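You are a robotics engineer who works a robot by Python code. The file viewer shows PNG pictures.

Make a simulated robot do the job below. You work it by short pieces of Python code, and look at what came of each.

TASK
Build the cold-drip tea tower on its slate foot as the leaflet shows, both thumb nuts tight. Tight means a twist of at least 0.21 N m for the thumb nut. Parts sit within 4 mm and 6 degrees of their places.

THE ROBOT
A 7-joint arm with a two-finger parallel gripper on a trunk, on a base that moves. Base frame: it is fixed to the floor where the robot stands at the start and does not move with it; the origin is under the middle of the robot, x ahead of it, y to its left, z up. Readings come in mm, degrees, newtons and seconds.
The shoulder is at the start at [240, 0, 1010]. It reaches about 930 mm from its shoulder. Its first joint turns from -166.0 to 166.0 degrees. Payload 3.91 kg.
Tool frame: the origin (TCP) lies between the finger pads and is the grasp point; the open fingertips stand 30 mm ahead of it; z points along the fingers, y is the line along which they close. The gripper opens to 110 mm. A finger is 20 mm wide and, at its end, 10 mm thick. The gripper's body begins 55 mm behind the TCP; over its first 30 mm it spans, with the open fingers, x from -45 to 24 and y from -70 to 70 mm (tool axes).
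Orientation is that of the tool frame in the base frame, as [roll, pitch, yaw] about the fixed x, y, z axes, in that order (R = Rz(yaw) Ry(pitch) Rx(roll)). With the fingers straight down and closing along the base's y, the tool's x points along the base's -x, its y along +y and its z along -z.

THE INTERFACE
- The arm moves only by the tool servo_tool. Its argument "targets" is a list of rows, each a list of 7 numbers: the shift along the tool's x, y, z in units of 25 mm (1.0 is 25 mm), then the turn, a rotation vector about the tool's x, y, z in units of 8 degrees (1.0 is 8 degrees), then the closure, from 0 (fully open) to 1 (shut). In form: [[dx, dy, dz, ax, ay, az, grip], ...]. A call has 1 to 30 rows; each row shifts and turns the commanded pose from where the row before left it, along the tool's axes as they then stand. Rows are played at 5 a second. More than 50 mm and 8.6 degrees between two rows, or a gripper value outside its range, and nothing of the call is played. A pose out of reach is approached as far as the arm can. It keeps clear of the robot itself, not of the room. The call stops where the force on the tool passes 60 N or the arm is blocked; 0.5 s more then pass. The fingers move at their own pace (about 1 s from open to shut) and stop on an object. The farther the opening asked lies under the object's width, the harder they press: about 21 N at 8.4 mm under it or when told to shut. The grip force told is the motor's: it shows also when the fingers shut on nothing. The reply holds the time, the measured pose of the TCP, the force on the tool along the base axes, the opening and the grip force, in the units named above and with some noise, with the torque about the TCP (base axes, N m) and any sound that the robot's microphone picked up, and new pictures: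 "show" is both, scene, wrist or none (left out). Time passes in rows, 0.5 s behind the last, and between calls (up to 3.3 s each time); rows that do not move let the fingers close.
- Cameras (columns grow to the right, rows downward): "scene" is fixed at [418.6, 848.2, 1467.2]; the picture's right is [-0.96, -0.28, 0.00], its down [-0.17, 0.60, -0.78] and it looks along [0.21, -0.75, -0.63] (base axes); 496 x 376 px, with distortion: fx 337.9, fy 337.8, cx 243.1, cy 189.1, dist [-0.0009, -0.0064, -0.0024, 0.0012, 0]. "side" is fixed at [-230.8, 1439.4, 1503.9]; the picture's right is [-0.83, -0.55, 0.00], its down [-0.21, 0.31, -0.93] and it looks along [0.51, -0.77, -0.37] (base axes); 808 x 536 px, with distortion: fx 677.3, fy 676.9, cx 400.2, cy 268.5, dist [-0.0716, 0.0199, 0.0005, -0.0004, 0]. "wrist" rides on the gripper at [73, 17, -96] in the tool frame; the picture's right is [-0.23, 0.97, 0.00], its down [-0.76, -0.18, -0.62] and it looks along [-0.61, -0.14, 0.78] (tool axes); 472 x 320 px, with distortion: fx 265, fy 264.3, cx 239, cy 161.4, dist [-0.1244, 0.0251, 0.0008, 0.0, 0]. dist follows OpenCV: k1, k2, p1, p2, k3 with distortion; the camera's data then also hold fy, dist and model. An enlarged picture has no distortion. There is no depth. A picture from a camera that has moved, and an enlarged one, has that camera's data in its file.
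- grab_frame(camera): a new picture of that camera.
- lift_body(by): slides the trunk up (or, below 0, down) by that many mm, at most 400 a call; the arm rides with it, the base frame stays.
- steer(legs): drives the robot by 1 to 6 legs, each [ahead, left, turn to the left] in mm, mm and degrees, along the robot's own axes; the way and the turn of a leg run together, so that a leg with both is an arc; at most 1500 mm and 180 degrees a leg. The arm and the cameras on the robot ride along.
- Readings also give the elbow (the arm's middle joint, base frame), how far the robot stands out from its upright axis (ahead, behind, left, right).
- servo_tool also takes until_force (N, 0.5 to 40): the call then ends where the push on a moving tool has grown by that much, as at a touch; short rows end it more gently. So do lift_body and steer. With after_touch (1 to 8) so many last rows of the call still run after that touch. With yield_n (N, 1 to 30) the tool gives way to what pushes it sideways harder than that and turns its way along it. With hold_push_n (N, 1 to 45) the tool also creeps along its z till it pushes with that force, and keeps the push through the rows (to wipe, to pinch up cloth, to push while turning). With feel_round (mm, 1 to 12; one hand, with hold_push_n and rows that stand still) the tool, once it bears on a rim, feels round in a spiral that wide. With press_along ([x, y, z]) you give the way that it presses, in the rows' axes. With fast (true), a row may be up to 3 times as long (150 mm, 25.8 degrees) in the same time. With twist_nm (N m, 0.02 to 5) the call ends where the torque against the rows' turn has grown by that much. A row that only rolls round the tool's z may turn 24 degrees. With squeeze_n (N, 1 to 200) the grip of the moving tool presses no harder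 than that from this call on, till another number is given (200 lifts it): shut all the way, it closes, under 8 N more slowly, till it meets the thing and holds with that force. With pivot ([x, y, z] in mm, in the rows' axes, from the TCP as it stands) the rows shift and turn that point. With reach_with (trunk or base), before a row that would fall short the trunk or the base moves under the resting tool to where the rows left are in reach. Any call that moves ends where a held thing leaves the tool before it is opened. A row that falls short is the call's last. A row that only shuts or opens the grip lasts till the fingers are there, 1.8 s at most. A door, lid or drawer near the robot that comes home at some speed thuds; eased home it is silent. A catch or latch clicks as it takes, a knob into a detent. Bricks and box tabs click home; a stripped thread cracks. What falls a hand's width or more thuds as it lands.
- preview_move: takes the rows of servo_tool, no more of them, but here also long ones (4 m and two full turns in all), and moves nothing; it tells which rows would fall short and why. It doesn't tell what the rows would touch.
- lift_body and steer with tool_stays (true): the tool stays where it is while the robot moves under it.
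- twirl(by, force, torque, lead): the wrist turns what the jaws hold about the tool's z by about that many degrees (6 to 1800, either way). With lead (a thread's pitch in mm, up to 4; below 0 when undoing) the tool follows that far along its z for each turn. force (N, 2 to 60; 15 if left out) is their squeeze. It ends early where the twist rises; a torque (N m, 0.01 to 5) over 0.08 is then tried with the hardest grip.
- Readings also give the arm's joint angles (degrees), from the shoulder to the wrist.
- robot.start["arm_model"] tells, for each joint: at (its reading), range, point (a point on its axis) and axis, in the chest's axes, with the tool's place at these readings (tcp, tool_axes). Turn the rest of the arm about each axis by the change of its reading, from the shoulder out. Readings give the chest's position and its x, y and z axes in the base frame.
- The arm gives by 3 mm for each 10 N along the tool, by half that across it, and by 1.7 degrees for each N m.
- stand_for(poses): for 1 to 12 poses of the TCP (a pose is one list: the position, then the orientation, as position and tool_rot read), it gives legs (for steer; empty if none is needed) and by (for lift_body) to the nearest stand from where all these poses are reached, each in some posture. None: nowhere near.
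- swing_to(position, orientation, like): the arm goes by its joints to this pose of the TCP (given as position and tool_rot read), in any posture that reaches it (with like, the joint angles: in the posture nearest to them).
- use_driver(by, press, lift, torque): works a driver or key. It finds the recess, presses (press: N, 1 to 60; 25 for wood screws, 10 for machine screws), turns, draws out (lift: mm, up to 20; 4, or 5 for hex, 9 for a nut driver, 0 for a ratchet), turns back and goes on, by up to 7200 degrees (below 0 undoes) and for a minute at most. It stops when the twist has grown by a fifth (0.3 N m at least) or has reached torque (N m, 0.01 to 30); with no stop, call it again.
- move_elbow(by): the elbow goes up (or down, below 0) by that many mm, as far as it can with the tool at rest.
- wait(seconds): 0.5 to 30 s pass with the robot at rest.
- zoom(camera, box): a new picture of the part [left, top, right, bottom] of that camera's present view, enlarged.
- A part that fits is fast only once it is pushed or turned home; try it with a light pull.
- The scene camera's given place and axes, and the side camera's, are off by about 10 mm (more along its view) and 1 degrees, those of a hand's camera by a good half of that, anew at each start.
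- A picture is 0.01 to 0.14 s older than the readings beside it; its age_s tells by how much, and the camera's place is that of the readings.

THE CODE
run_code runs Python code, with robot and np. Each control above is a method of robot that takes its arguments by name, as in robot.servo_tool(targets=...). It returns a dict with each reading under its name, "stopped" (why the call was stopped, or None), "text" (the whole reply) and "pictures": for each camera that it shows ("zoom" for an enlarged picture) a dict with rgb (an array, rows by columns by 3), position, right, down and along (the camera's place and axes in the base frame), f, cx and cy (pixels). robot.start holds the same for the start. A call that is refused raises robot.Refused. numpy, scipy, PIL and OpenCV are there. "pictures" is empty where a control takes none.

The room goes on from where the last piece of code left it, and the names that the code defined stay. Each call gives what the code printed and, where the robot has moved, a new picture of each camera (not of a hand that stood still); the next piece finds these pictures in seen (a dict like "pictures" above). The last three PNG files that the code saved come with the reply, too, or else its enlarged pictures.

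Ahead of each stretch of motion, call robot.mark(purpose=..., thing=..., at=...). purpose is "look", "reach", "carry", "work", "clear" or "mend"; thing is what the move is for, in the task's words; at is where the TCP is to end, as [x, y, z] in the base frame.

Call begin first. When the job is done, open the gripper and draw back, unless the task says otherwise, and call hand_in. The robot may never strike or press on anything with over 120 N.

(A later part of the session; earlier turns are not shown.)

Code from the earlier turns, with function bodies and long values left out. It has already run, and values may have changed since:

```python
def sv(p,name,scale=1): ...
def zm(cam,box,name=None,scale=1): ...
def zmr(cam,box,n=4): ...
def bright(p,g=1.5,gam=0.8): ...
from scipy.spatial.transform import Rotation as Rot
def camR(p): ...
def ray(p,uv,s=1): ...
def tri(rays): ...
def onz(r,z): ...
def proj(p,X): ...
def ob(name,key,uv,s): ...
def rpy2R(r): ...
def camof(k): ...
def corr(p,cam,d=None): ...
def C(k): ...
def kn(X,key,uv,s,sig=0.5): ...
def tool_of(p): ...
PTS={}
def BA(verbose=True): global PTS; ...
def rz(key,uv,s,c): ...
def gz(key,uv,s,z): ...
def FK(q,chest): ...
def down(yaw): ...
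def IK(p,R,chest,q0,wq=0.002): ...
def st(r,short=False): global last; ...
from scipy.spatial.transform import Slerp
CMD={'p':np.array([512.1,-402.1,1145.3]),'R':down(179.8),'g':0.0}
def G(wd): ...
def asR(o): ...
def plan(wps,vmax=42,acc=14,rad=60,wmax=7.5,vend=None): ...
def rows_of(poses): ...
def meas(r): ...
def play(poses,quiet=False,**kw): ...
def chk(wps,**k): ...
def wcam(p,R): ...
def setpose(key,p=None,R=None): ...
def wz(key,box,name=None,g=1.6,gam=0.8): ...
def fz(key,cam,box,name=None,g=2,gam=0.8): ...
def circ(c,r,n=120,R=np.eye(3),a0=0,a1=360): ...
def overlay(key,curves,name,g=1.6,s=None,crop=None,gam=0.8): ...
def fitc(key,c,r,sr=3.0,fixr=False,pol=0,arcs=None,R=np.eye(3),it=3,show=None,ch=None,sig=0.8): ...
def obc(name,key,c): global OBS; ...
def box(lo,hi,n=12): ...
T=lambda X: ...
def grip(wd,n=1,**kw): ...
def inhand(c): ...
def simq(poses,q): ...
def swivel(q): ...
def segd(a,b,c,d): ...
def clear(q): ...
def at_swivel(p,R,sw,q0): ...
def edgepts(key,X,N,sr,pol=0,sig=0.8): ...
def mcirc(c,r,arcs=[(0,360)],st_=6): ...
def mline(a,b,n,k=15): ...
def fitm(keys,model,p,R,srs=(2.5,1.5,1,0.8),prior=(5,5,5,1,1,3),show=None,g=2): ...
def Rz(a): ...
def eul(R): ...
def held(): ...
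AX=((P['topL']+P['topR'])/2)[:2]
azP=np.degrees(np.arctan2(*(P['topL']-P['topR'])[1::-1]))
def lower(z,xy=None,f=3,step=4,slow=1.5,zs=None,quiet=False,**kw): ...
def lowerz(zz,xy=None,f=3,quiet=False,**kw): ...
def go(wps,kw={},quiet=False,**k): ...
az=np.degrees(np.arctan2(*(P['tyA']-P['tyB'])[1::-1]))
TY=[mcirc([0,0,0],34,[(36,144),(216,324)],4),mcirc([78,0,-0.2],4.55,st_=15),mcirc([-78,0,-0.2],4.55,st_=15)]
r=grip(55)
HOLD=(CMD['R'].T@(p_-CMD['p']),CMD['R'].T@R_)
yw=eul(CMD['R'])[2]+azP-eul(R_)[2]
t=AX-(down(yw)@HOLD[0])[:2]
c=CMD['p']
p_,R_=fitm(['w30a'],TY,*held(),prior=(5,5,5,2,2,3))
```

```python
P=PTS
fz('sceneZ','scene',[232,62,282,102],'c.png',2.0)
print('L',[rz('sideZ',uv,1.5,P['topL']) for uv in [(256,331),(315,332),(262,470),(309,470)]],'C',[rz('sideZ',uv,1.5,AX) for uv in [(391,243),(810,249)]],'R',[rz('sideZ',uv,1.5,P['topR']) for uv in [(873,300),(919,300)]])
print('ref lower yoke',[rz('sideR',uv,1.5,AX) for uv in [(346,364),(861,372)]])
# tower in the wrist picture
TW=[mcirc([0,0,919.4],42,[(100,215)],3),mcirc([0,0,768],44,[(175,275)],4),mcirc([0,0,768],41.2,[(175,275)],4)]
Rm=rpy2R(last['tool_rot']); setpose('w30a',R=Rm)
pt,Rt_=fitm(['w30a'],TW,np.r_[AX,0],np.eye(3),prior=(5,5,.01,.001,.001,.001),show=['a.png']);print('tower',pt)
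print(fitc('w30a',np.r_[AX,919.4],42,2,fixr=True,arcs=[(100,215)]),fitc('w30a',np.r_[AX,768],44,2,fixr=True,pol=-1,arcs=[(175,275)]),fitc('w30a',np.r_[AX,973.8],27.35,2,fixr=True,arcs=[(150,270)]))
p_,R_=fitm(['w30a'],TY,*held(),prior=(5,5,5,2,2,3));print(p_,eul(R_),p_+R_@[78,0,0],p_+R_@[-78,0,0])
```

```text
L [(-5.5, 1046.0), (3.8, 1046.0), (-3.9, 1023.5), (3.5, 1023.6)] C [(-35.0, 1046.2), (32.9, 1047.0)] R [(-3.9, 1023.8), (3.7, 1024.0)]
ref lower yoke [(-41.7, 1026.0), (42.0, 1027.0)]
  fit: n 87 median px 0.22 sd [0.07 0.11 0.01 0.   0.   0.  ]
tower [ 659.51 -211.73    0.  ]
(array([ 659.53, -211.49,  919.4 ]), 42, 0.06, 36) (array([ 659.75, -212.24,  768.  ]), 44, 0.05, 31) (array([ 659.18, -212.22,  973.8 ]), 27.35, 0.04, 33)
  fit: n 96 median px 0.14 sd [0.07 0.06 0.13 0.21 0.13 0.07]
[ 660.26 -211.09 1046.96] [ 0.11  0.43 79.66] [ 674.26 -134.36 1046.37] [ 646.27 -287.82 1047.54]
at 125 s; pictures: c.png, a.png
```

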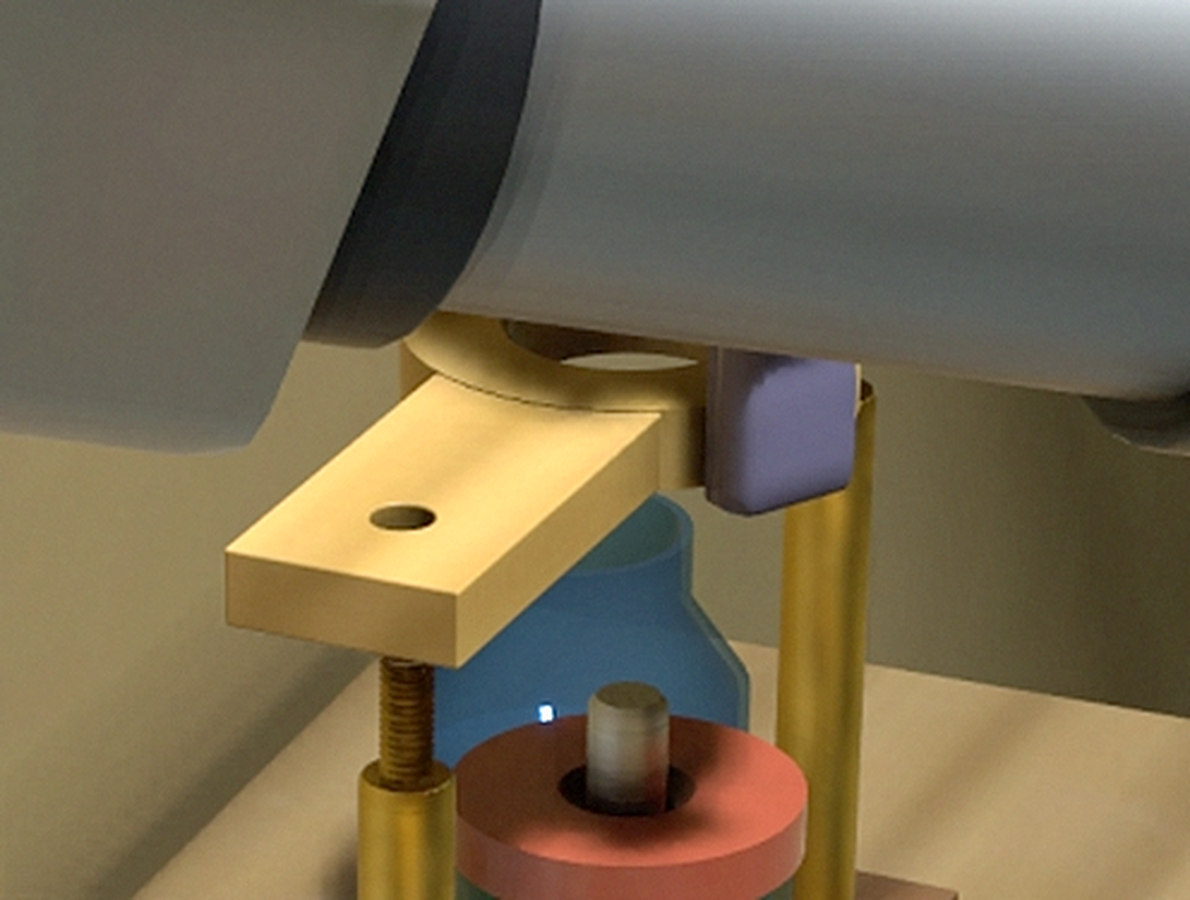

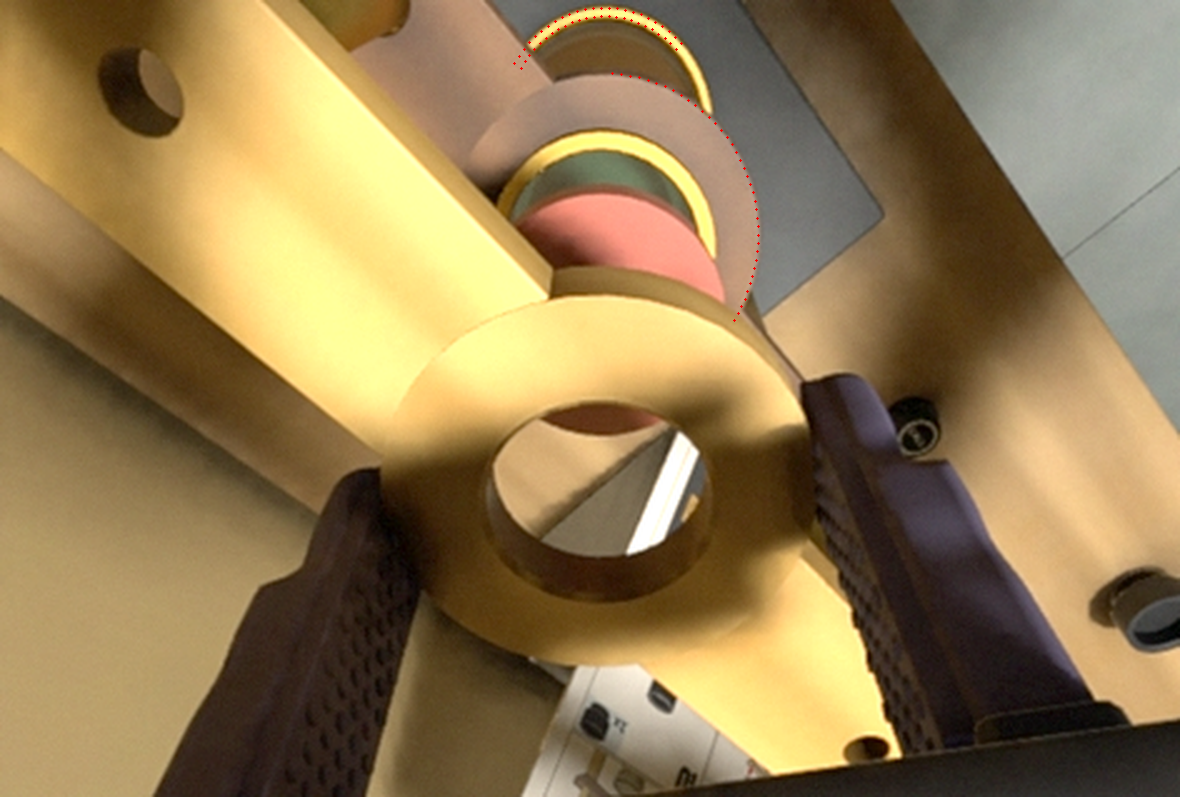

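```python
print([rz('sceneZ',uv,2.4,P['topL']) for uv in [(369,517),(436,517),(380,720),(434,720),(359,850),(453,850)]])
CMD['R']=Rm
Rh=CMD['R'].T@R_; ph=CMD['R'].T@(p_-CMD['p']); HOLD=(ph,Rh)
Rn=Rz(azP)@Rh.T
pn=np.r_[p_[:2]+[-0.75,-0.5],p_[2]-3.2]-Rn@ph
print(pn,eul(Rn))
play([((CMD['p']+pn)/2,Slerp([0,1],Rot.from_matrix([CMD['R'],Rn]))(0.5).as_matrix(),CMD['g']),(pn,Rn,CMD['g'])],quiet=True)
fz('sideZ2','side',[430,160,500,200],'b.png',2.0)
fz('sceneZ2','scene',[232,62,282,102],'c.png',2.0)
wz('w31a',[70,0,400,220],None); setpose('w31a',R=rpy2R(last['tool_rot']))
pt,Rt_=fitm(['w31a'],TW,np.r_[AX,0],np.eye(3),prior=(5,5,.01,.001,.001,.001));print('tower',pt)
p_,R_=fitm(['w31a'],TY,*held(),prior=(5,5,5,2,2,3));print(p_,eul(R_))
```

```text
[(-5.4, 1045.6), (3.9, 1045.6), (-3.8, 1015.8), (3.9, 1015.8), (-6.7, 996.1), (6.8, 996.1)]
[ 659.88 -210.94 1061.81] [ 179.98   -0.17 -130.84]
[661.8, -208.9, 1062.3] [179.8, 0.1, -131.2] F [-0.1, -0.1, -1.0] T [0.01, 0.0, 0.04] w 66.3 20.8 stopped: None
  err [1.9 2.  0.5] [ 0.32 -0.04 -0.36]
w31a reading-cmd [ 0.   2.6 -1.3]
  fit: n 79 median px 0.18 sd [0.07 0.11 0.01 0.   0.   0.  ]
tower [ 658.98 -211.43    0.  ]
  fit: n 95 median px 0.17 sd [0.07 0.06 0.12 0.21 0.13 0.07]
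[ 659.51 -211.49 1043.76] [-0.03 -0.31 78.93]
at 126 s; pictures: scene, wrist, side, b.png, c.png
```

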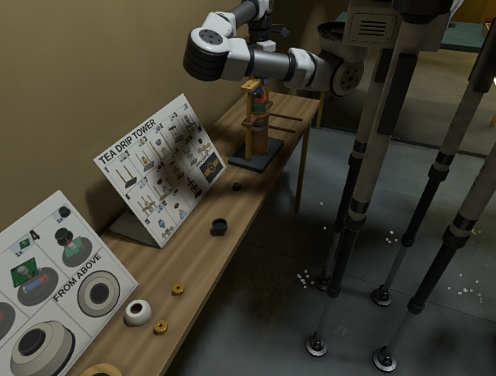

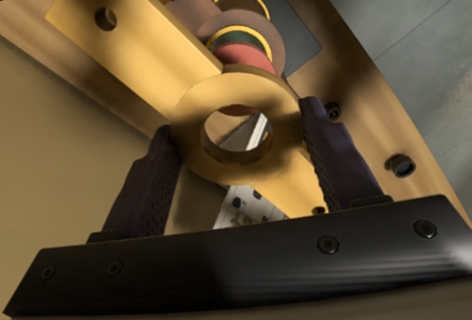

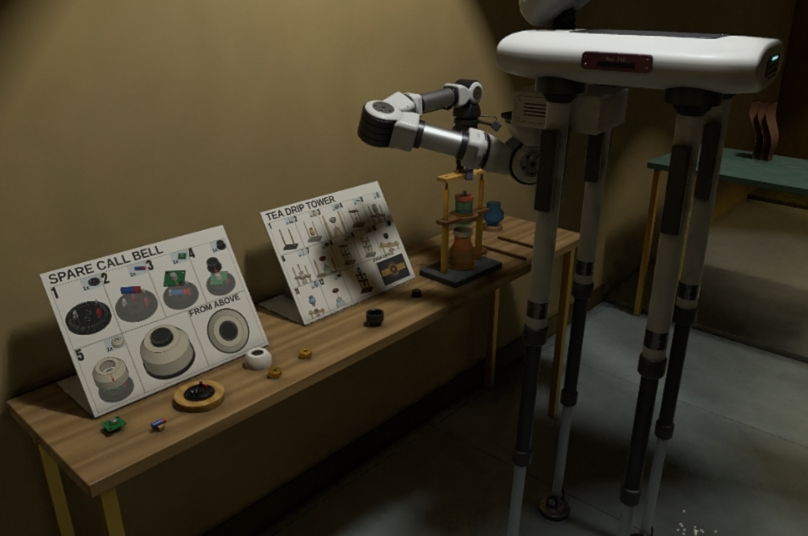

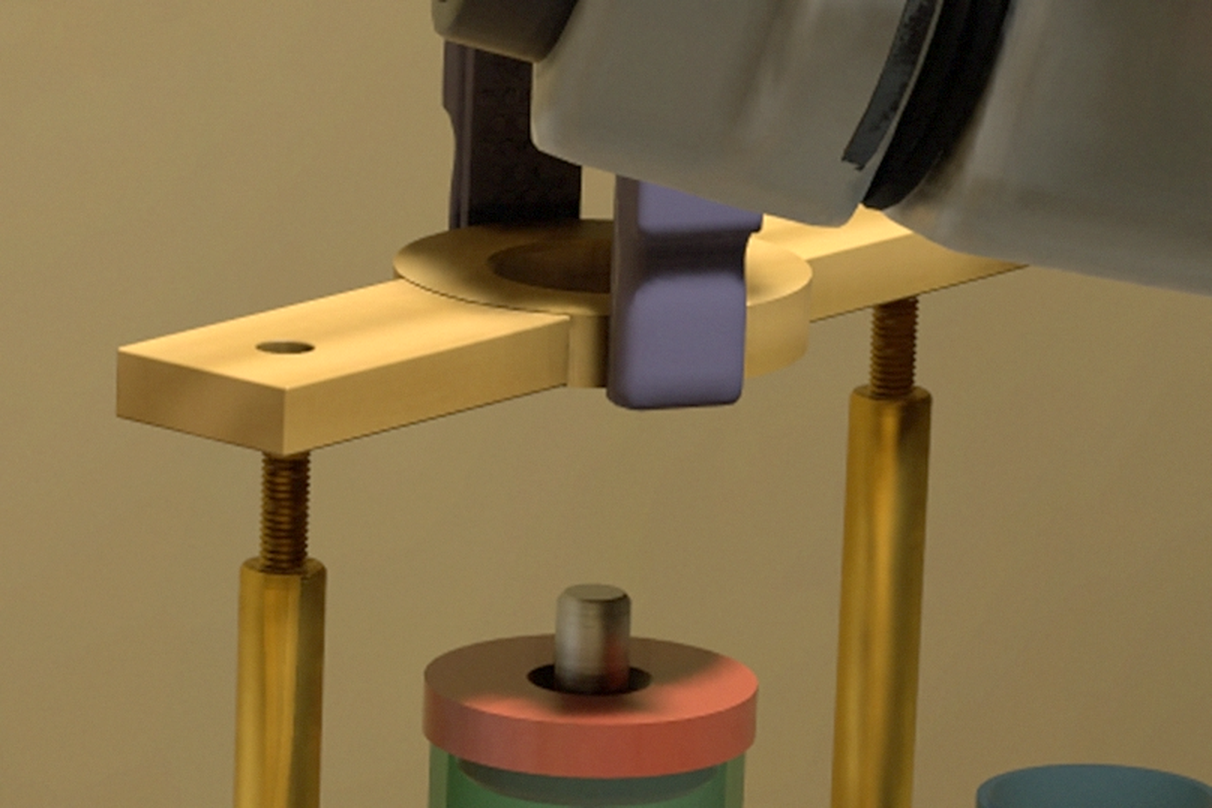

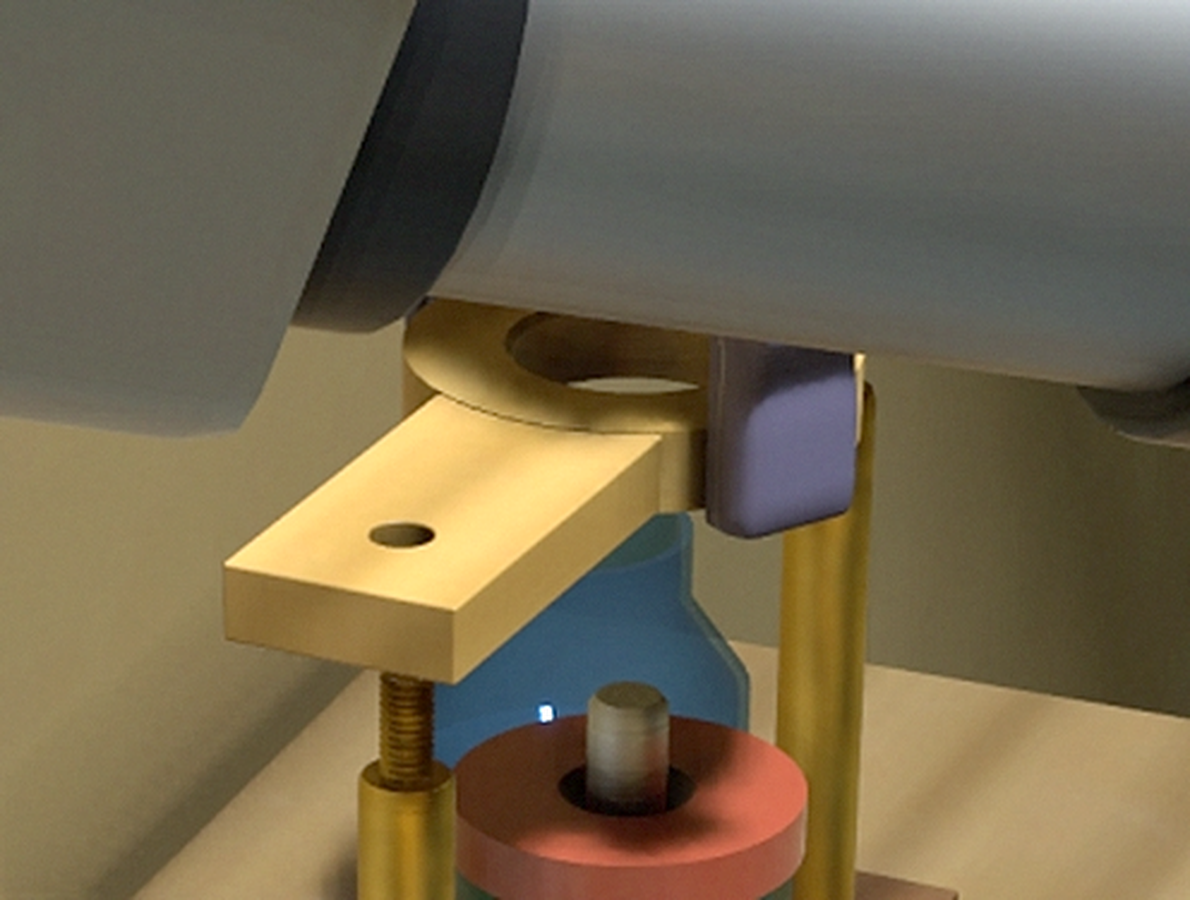

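```python
CMD['R']=rpy2R(last['tool_rot'])
Rn=Rot.from_rotvec(np.radians([-0.25,0.04,0.33])).as_matrix()@CMD['R']
p=CMD['p'].copy(); xy=p[:2]+[-0.45,0.05]
zz=[1061.3,1060.5,1059.5,1058.5,1057.5,1056,1054,1051,1048,1045,1042.5,1040.5,1039,1037.5,1036,1034.5,1033]
poses=[(np.r_[xy,z],Rn,CMD['g']) for z in zz]
r=st(robot.servo_tool(targets=rows_of(poses),until_force=3))
CMD['R']=Rn; CMD['p']=np.r_[xy,r['position'][2]-0.5 if r['stopped'] else zz[-1]]
fz('sideZ3','side',[430,160,500,200],'b.png',2.0)
wz('w32a',[70,0,400,220],'a.png',1.6)
```

```text
time_s: 129.6
position: [659.9, -210.4, 1038.6]
tool_rot: [180.0, 0.2, -130.8]
ft_force: [1.3, 0.0, 0.3]
wrist_torque: [-0.04, -0.04, -0.09]
gripper_width: 66.3
grasp_force: 21.0
joint angles: [-41.5, 100.4, 72.9, 141.1, 70.1, 92.6, 29.1]
elbow: [703.0, 147.4, 1216.2]
joints allow a turn about the tool's z of: [150.0, -210.0]
trunk travel left (down, up): [-656.0, 26.0]
robot x, y, heading: [171.2, -59.3, 0.1]
stands out: [598.0, 340.0, 340.0, 340.0]
chest position: [313.9, -59.9, 1140.8]
chest axes: [[1.0, -0.0015, 0.0], [0.0015, 1.0, 0.0], [0.0, 0.0, 1.0]]
stopped in row 15: the force on the tool changed by as much as was asked; the commanded pose now lies on the row's line, as far along as the tool got
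w32a reading-cmd [-1.2  2.9  0.2]
at 130 s; pictures: scene, wrist, side, b.png, a.png
```

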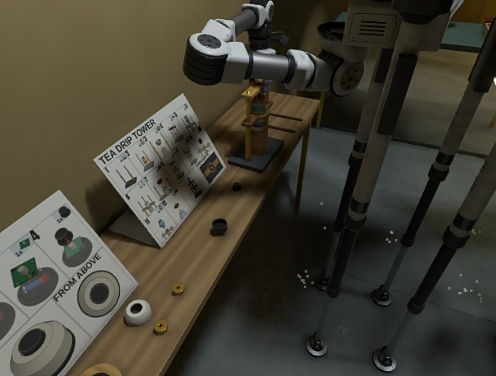

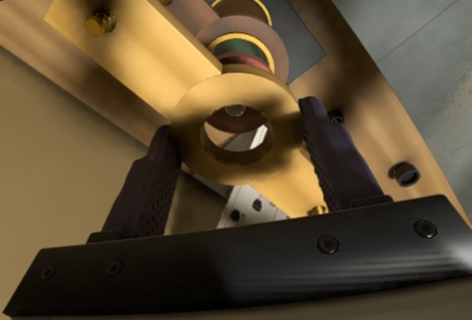

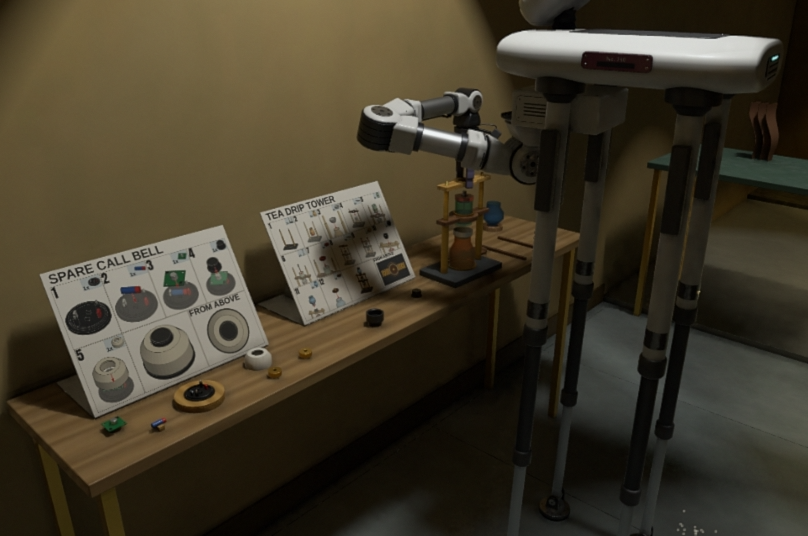

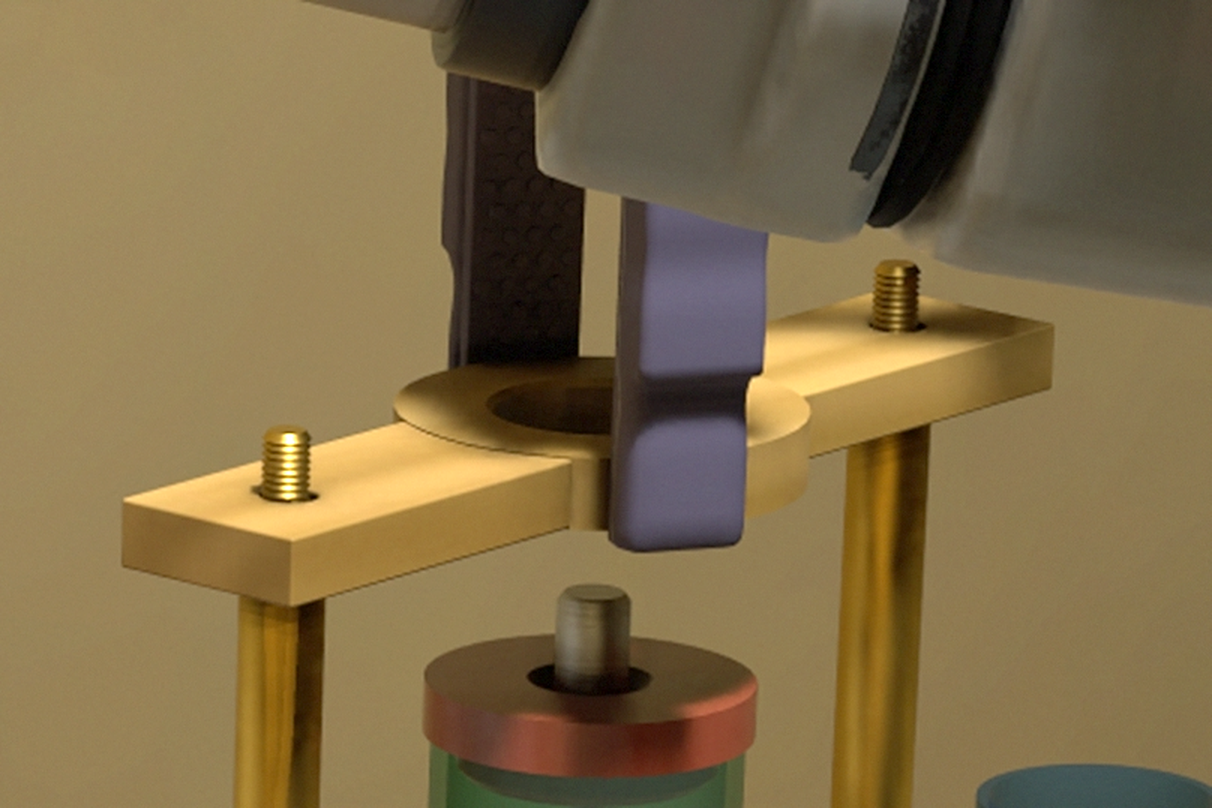

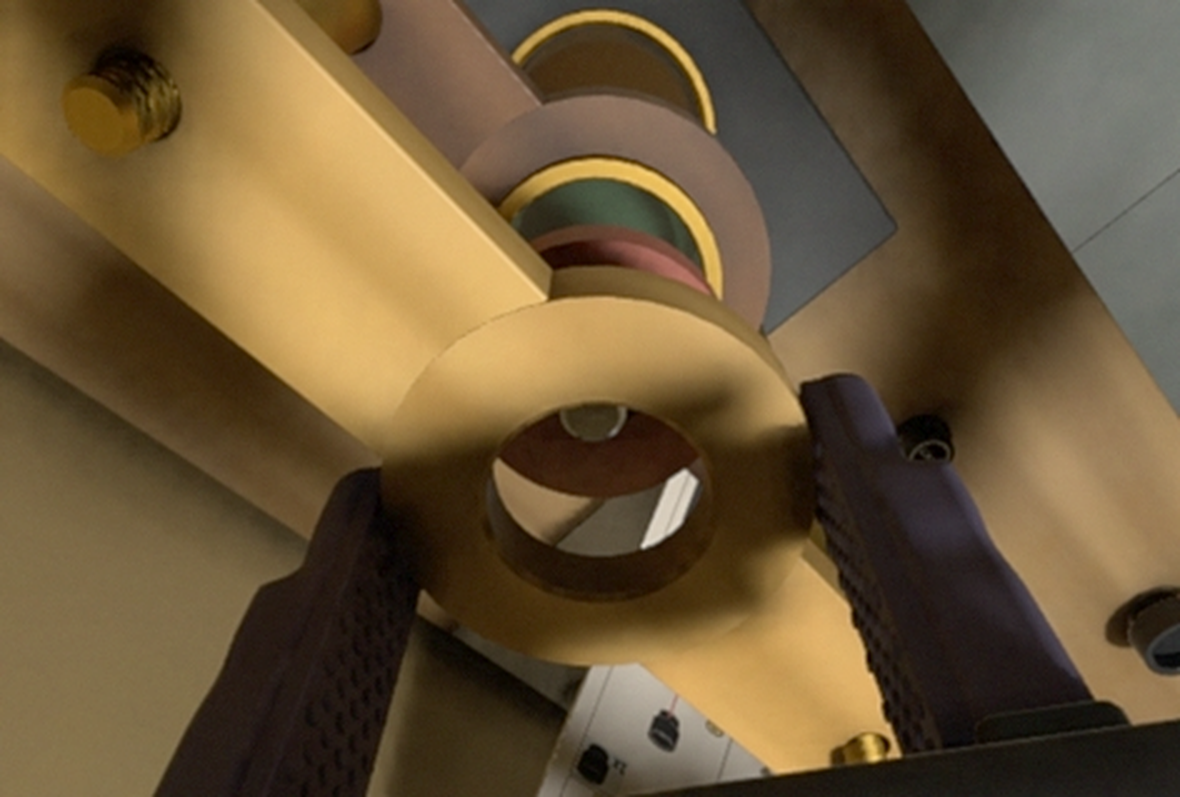

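```python
P=PTS
print([rz('sideZ3',uv,1.5,P['topL']) for uv in [(253,492),(319,494),(287,429)]],[rz('sideZ3',uv,1.5,P['topR']) for uv in [(868,325),(926,327),(896,264)]])
print('nut',[rz('sideL',uv,1.5,P['n1']) for uv in [(574,664),(708,662),(576,710),(708,706)]])
robot.mark(purpose='clear',thing='top yoke',at=[660,-211,1085])
grip(80)
c=P['n1']; p=CMD['p']
robot.mark(purpose='reach',thing='thumb nut',at=[c[0],c[1],772])
wp=[((p[0],p[1],1088),232,80),((715,0,1088),283,60),((715,340,980),365,48),((c[0],c[1],900),392,48),((c[0],c[1],820),395,48)]
ps=plan(wp,rad=[30,120,70,30],vmax=46,wmax=8.3,acc=16);print(len(ps))
go(wp,rad=[30,120,70,30],vmax=46,wmax=8.3,acc=16)
wz('w33a',[190,50,290,140],'a.png',1.6)
```

```text
[(-5.3, 1019.9), (5.2, 1019.8), (-0.2, 1030.2)] [(-4.6, 1019.5), (5.1, 1019.5), (-0.4, 1030.1)]
nut [(-14.9, 753.7), (14.9, 751.7), (-15.1, 741.9), (14.4, 740.5)]
[659.8, -210.4, 1038.5] [180.0, 0.2, -130.8] F [-0.7, 0.7, 0.2] T [0.0, -0.02, 0.03] w 80.4 0.0 stopped: None
  err [0.4 0.5 0.4] [ 0.2  -0.26  0.07]
26
time_s: 136.0
position: [706.4, 434.0, 821.0]
tool_rot: [-179.9, 0.0, 35.0]
ft_force: [0.0, 0.4, -0.4]
wrist_torque: [0.02, 0.01, 0.0]
gripper_width: 48.5
grasp_force: 0.1
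joint angles: [-101.5, 81.9, 98.2, 82.8, 97.1, 81.1, -17.5]
elbow: [377.2, 294.4, 1088.0]
joints allow a turn about the tool's z of: [190.0, -170.0]
trunk travel left (down, up): [-656.0, 26.0]
robot x, y, heading: [171.2, -59.3, 0.1]
stands out: [626.0, 340.0, 555.0, 340.0]
chest position: [314.3, -59.7, 1141.9]
chest axes: [[1.0, -0.0015, 0.0], [0.0015, 1.0, 0.0], [0.0, 0.0, 1.0]]
  err [1.1 0.8 1. ] [0.08 0.06 0.  ]
w33a reading-cmd [0.2 1.6 1.8]
at 136 s; pictures: scene, wrist, side, a.png
```

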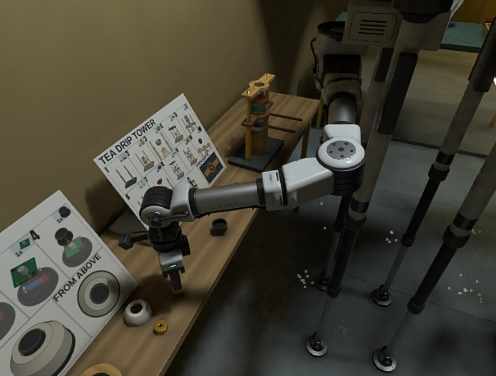

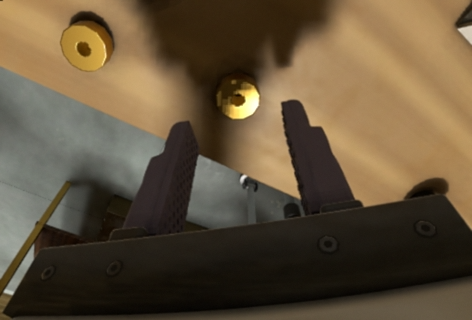

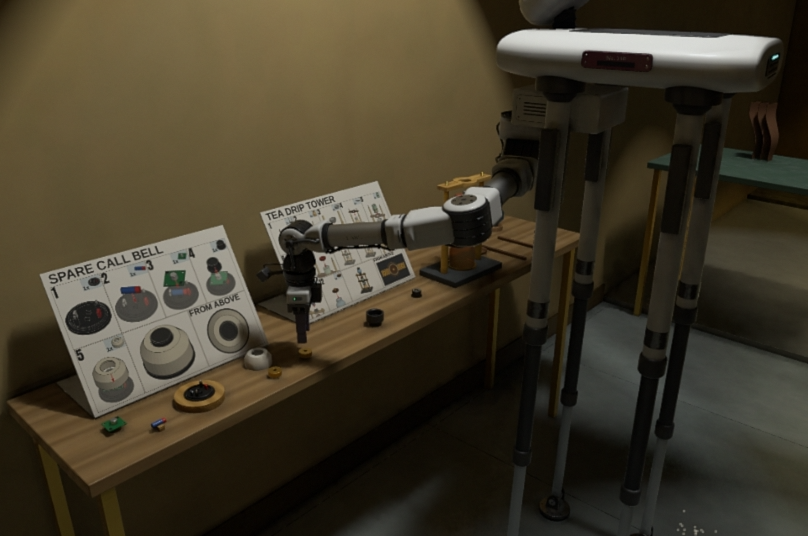

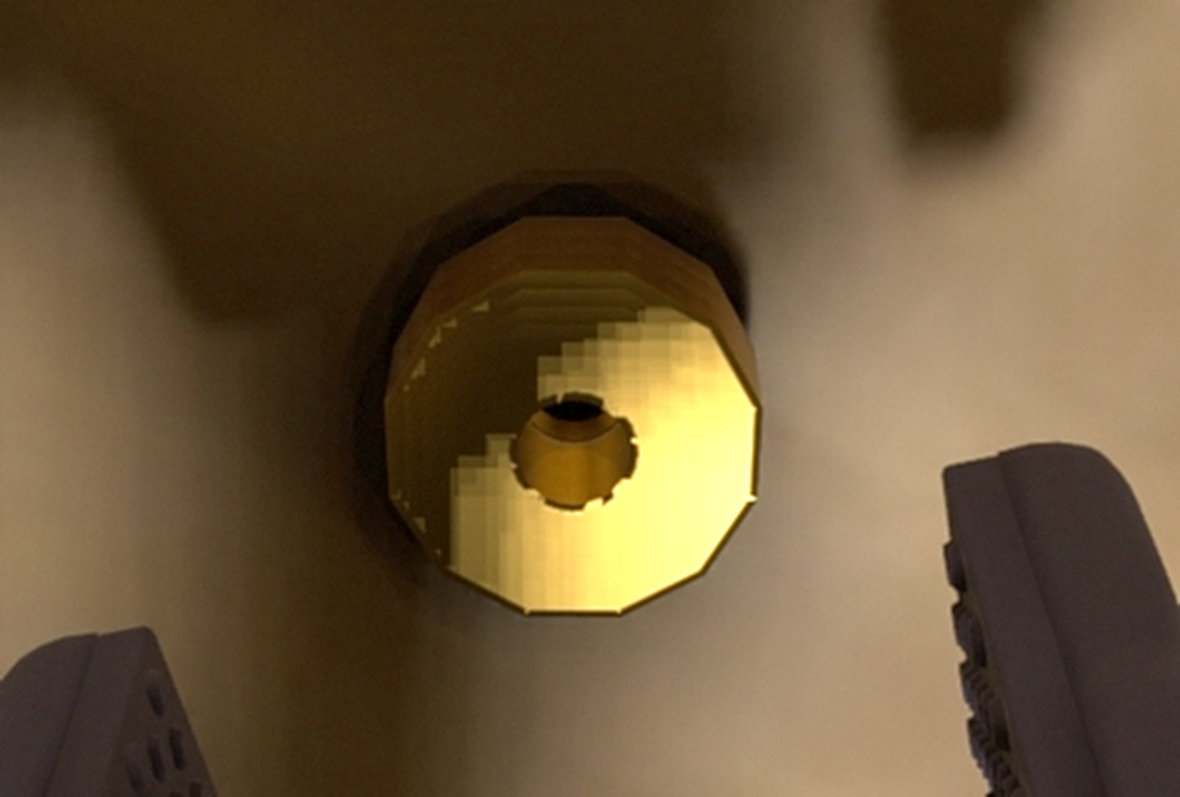

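```python
def poly(key,uvs,z):
    V=np.array([gz(key,uv,2.5,z) for uv in uvs]); c=V.mean(0); d=V-c
    a=np.degrees(np.angle(np.exp(12j*np.arctan2(d[:,1],d[:,0])).sum()))/12
    return c,np.hypot(d[:,0],d[:,1]).mean(),a
def mpoly(Rv,z=0):
    X=[];N=[]
    for k in range(12):
        a=np.radians(30*k);b=np.radians(30*k+30);m=(a+b)/2
        A=Rv*np.array([np.cos(a),np.sin(a),0]);B=Rv*np.array([np.cos(b),np.sin(b),0])
        for s in (.25,.5,.75): X.append(A+s*(B-A)+[0,0,z]);N.append([np.cos(m),np.sin(m),0])
    return np.array(X),np.array(N)
CMD['p']+=[0.3,0,0.5]; setpose('w33a')
c,Rv,a=poly('w33a',[(524,615),(624,616),(706,575),(756,502),(760,407),(715,318),(629,272),(521,272),(434,316),(386,403),(389,497),(441,570)],752.7);print(c,Rv,a)
# flats' normals at a+15+30k ; tool y azimuth = yaw-90
yw=min([a+15+30*k+90 for k in range(-12,12)],key=lambda y:abs(y-42));print(yw)
go([((c[0],c[1],772),yw,44)],vmax=20,acc=10,quiet=True)
wz('w34a',[190,85,290,175],'a.png',1.6)
NUT=[mpoly(Rv)]
p_,R_=fitm(['w34a'],NUT,c,Rz(a),srs=(1.5,1,.6),prior=(5,5,1,.3,.3,3),show=['b.png']);print(p_,eul(R_),inhand(p_))
```

```text
[703.26 432.13 752.7 ] 14.969764635060178 7.051381364817128
52.05138136481713
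[703.3, 433.0, 772.1] [179.9, 0.1, 52.3] F [0.3, 0.0, -0.7] T [-0.01, 0.0, -0.03] w 44.1 0.1 stopped: None
  err [0.  0.9 0.1] [-0.14 -0.02  0.25]
w34a reading-cmd [-1.5  2.5 -0.5]
  fit: n 39 median px 0.1 sd [0.15 0.11 0.28 0.25 0.32 0.78]
[704.06 432.78 753.4 ] [ 0.07 -0.19  7.21] [ 1.01  0.23 18.6 ]
at 137 s; pictures: scene, wrist, side, a.png, b.png
```

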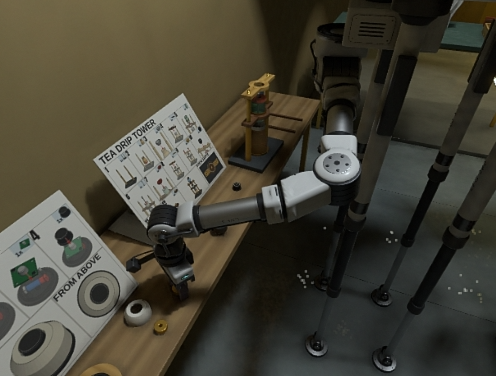

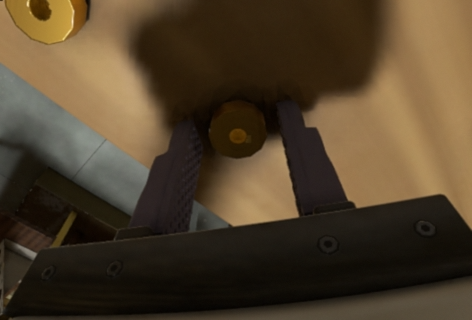

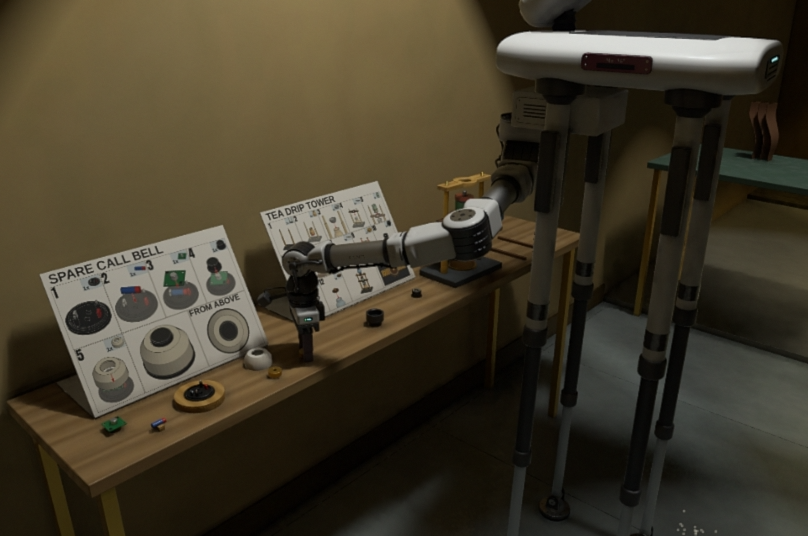

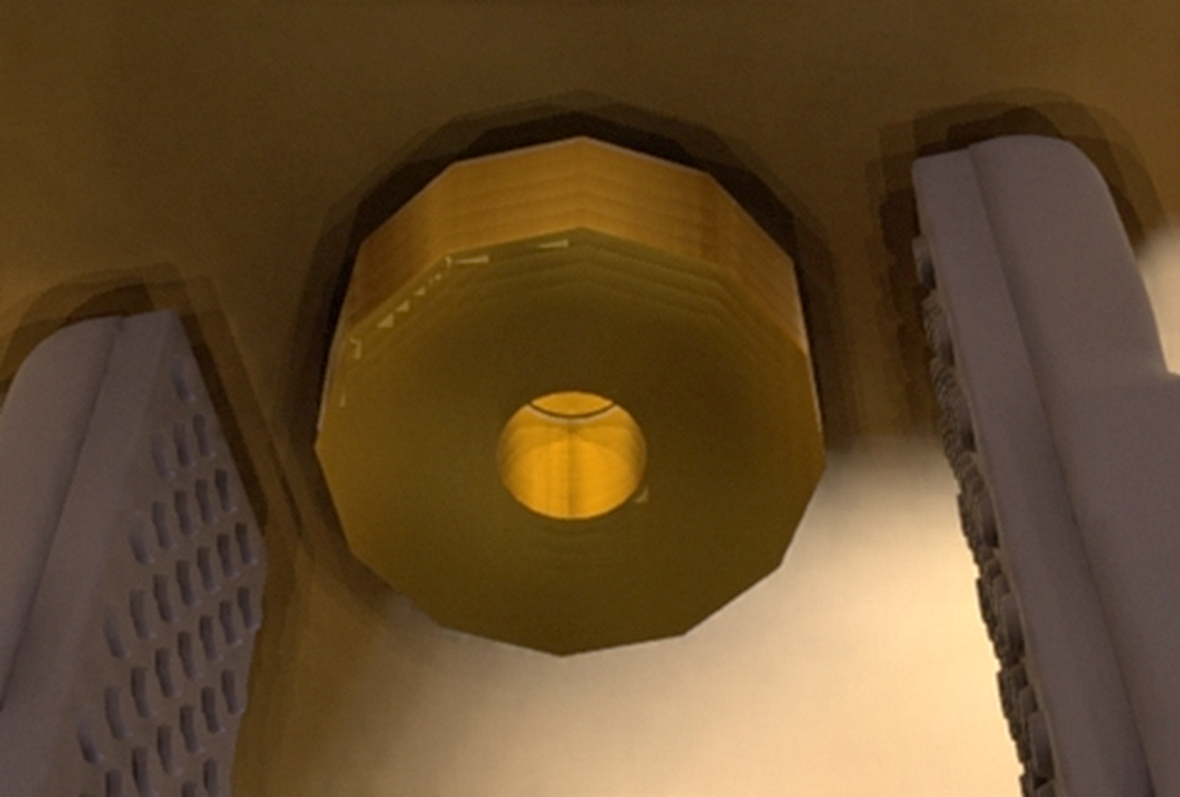

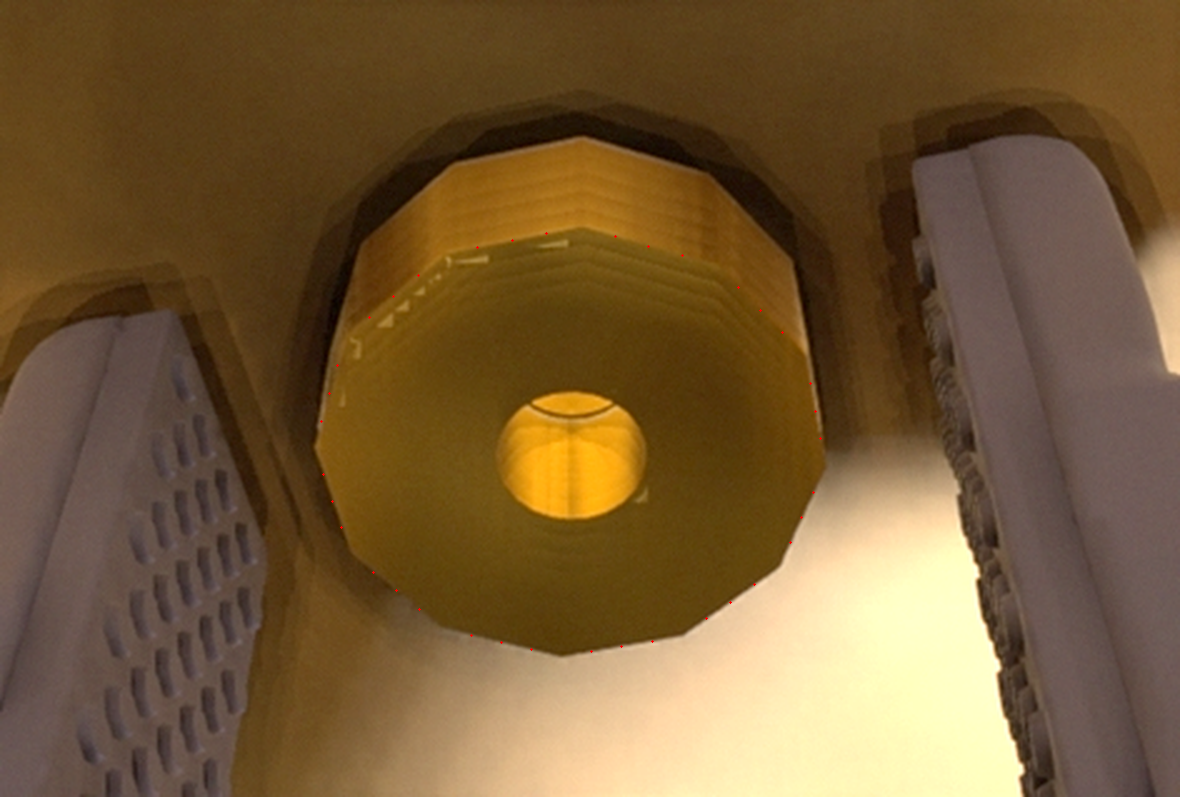

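```python
fz('sideN1','side',[290,332,320,364],'a.png',3.0)
fing=np.vstack([box([-10,22,-20],[10,32,30],15),box([-10,-32,-20],[10,-22,30],15)])
overlay('sideN1',[T(fing),NUT[0][0]@R_.T+p_],'b.png',3.0)
```

```text
at 137 s; pictures: a.png, b.png
```

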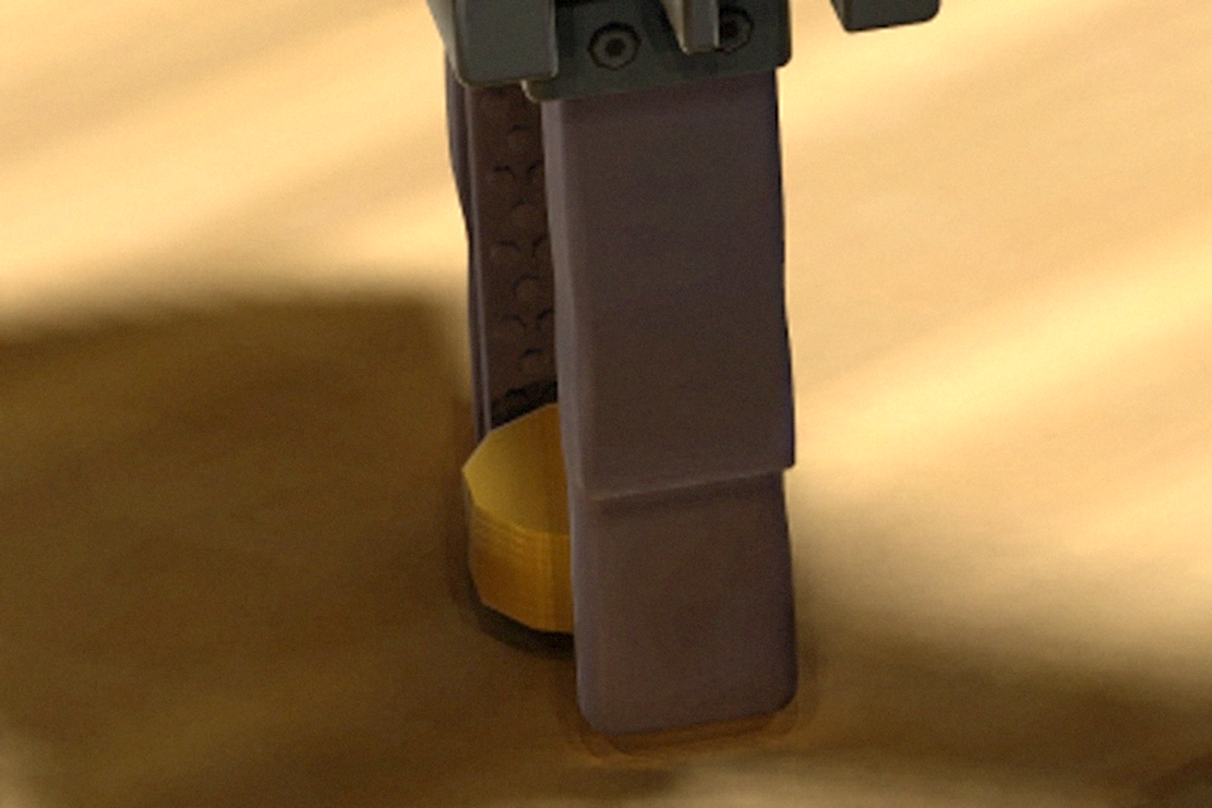

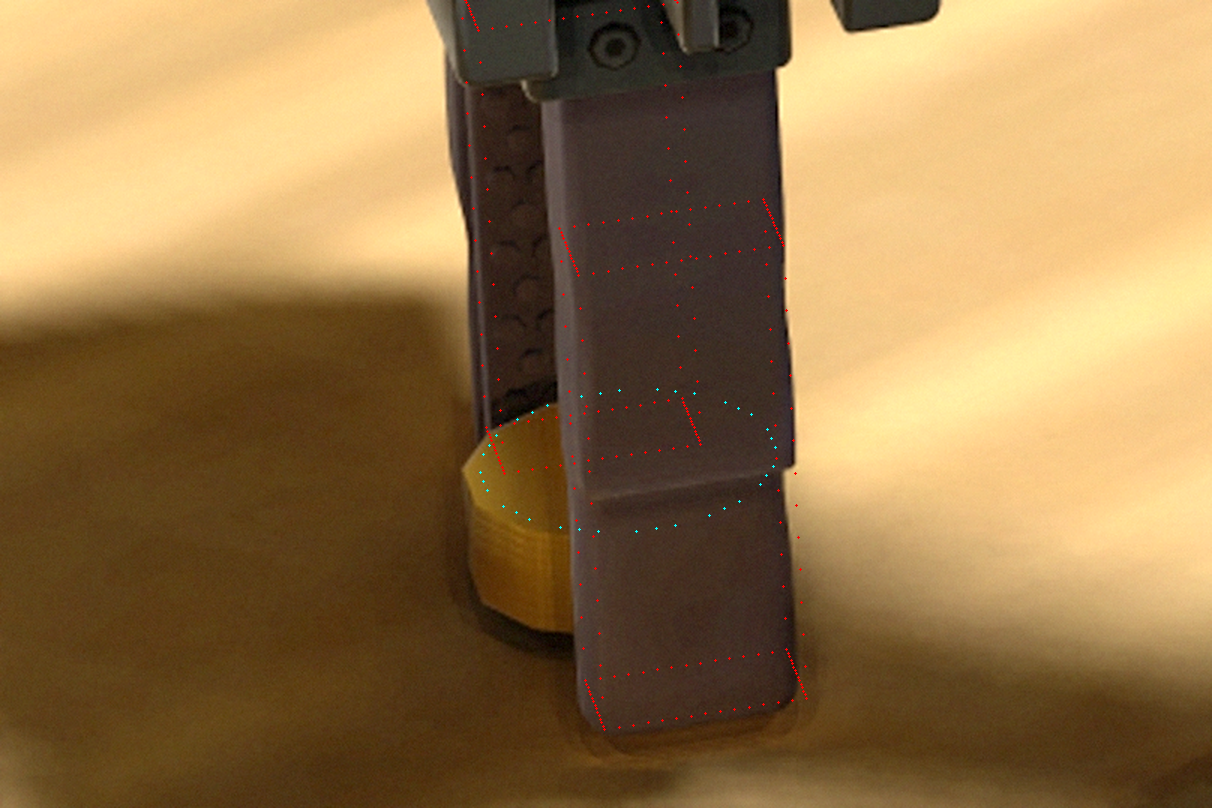

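```python
pn=T(np.array([1.5,0.45,0]))
play([(pn,CMD['R'],G(41))],quiet=True)
r=grip(16)
wz('w35a',[190,85,290,175],None)
p_,R_=fitm(['w35a'],NUT,T(np.array([-0.5,-0.2,18.6])),R_,srs=(1.5,1,.6),prior=(5,5,.3,.3,.3,3),show=['a.png']);print(p_,eul(R_),inhand(p_))
fz('sideN1b','side',[290,332,320,364],None,3.0)
fing=np.vstack([box([-10,14.3,-20],[10,24.3,30],15),box([-10,-24.3,-20],[10,-14.3,30],15)])
overlay('sideN1b',[T(fing),NUT[0][0]@R_.T+p_],'b.png',3.0)
```

```text
[704.4, 434.4, 772.7] [179.8, 0.1, 52.3] F [0.3, 1.2, -0.7] T [0.0, -0.01, 0.03] w 41.3 0.1 stopped: None
  err [-0.1  1.4  0.7] [-0.2  -0.1   0.25]
[704.4, 434.4, 772.5] [179.8, 0.1, 52.3] F [-0.4, -0.8, 0.1] T [0.04, 0.0, 0.03] w 27.2 21.1 stopped: None
  err [-0.1  1.4  0.5] [-0.2  -0.1   0.25]
w35a reading-cmd [-0.9  2.6  0.4]
  fit: n 36 median px 0.23 sd [0.13 0.11 0.23 0.3  0.24 1.18]
[703.48 432.08 753.42] [-0.03 -0.26  0.78] [-1.41 -0.25 18.58]
at 139 s; pictures: scene, wrist, side, a.png, b.png
```

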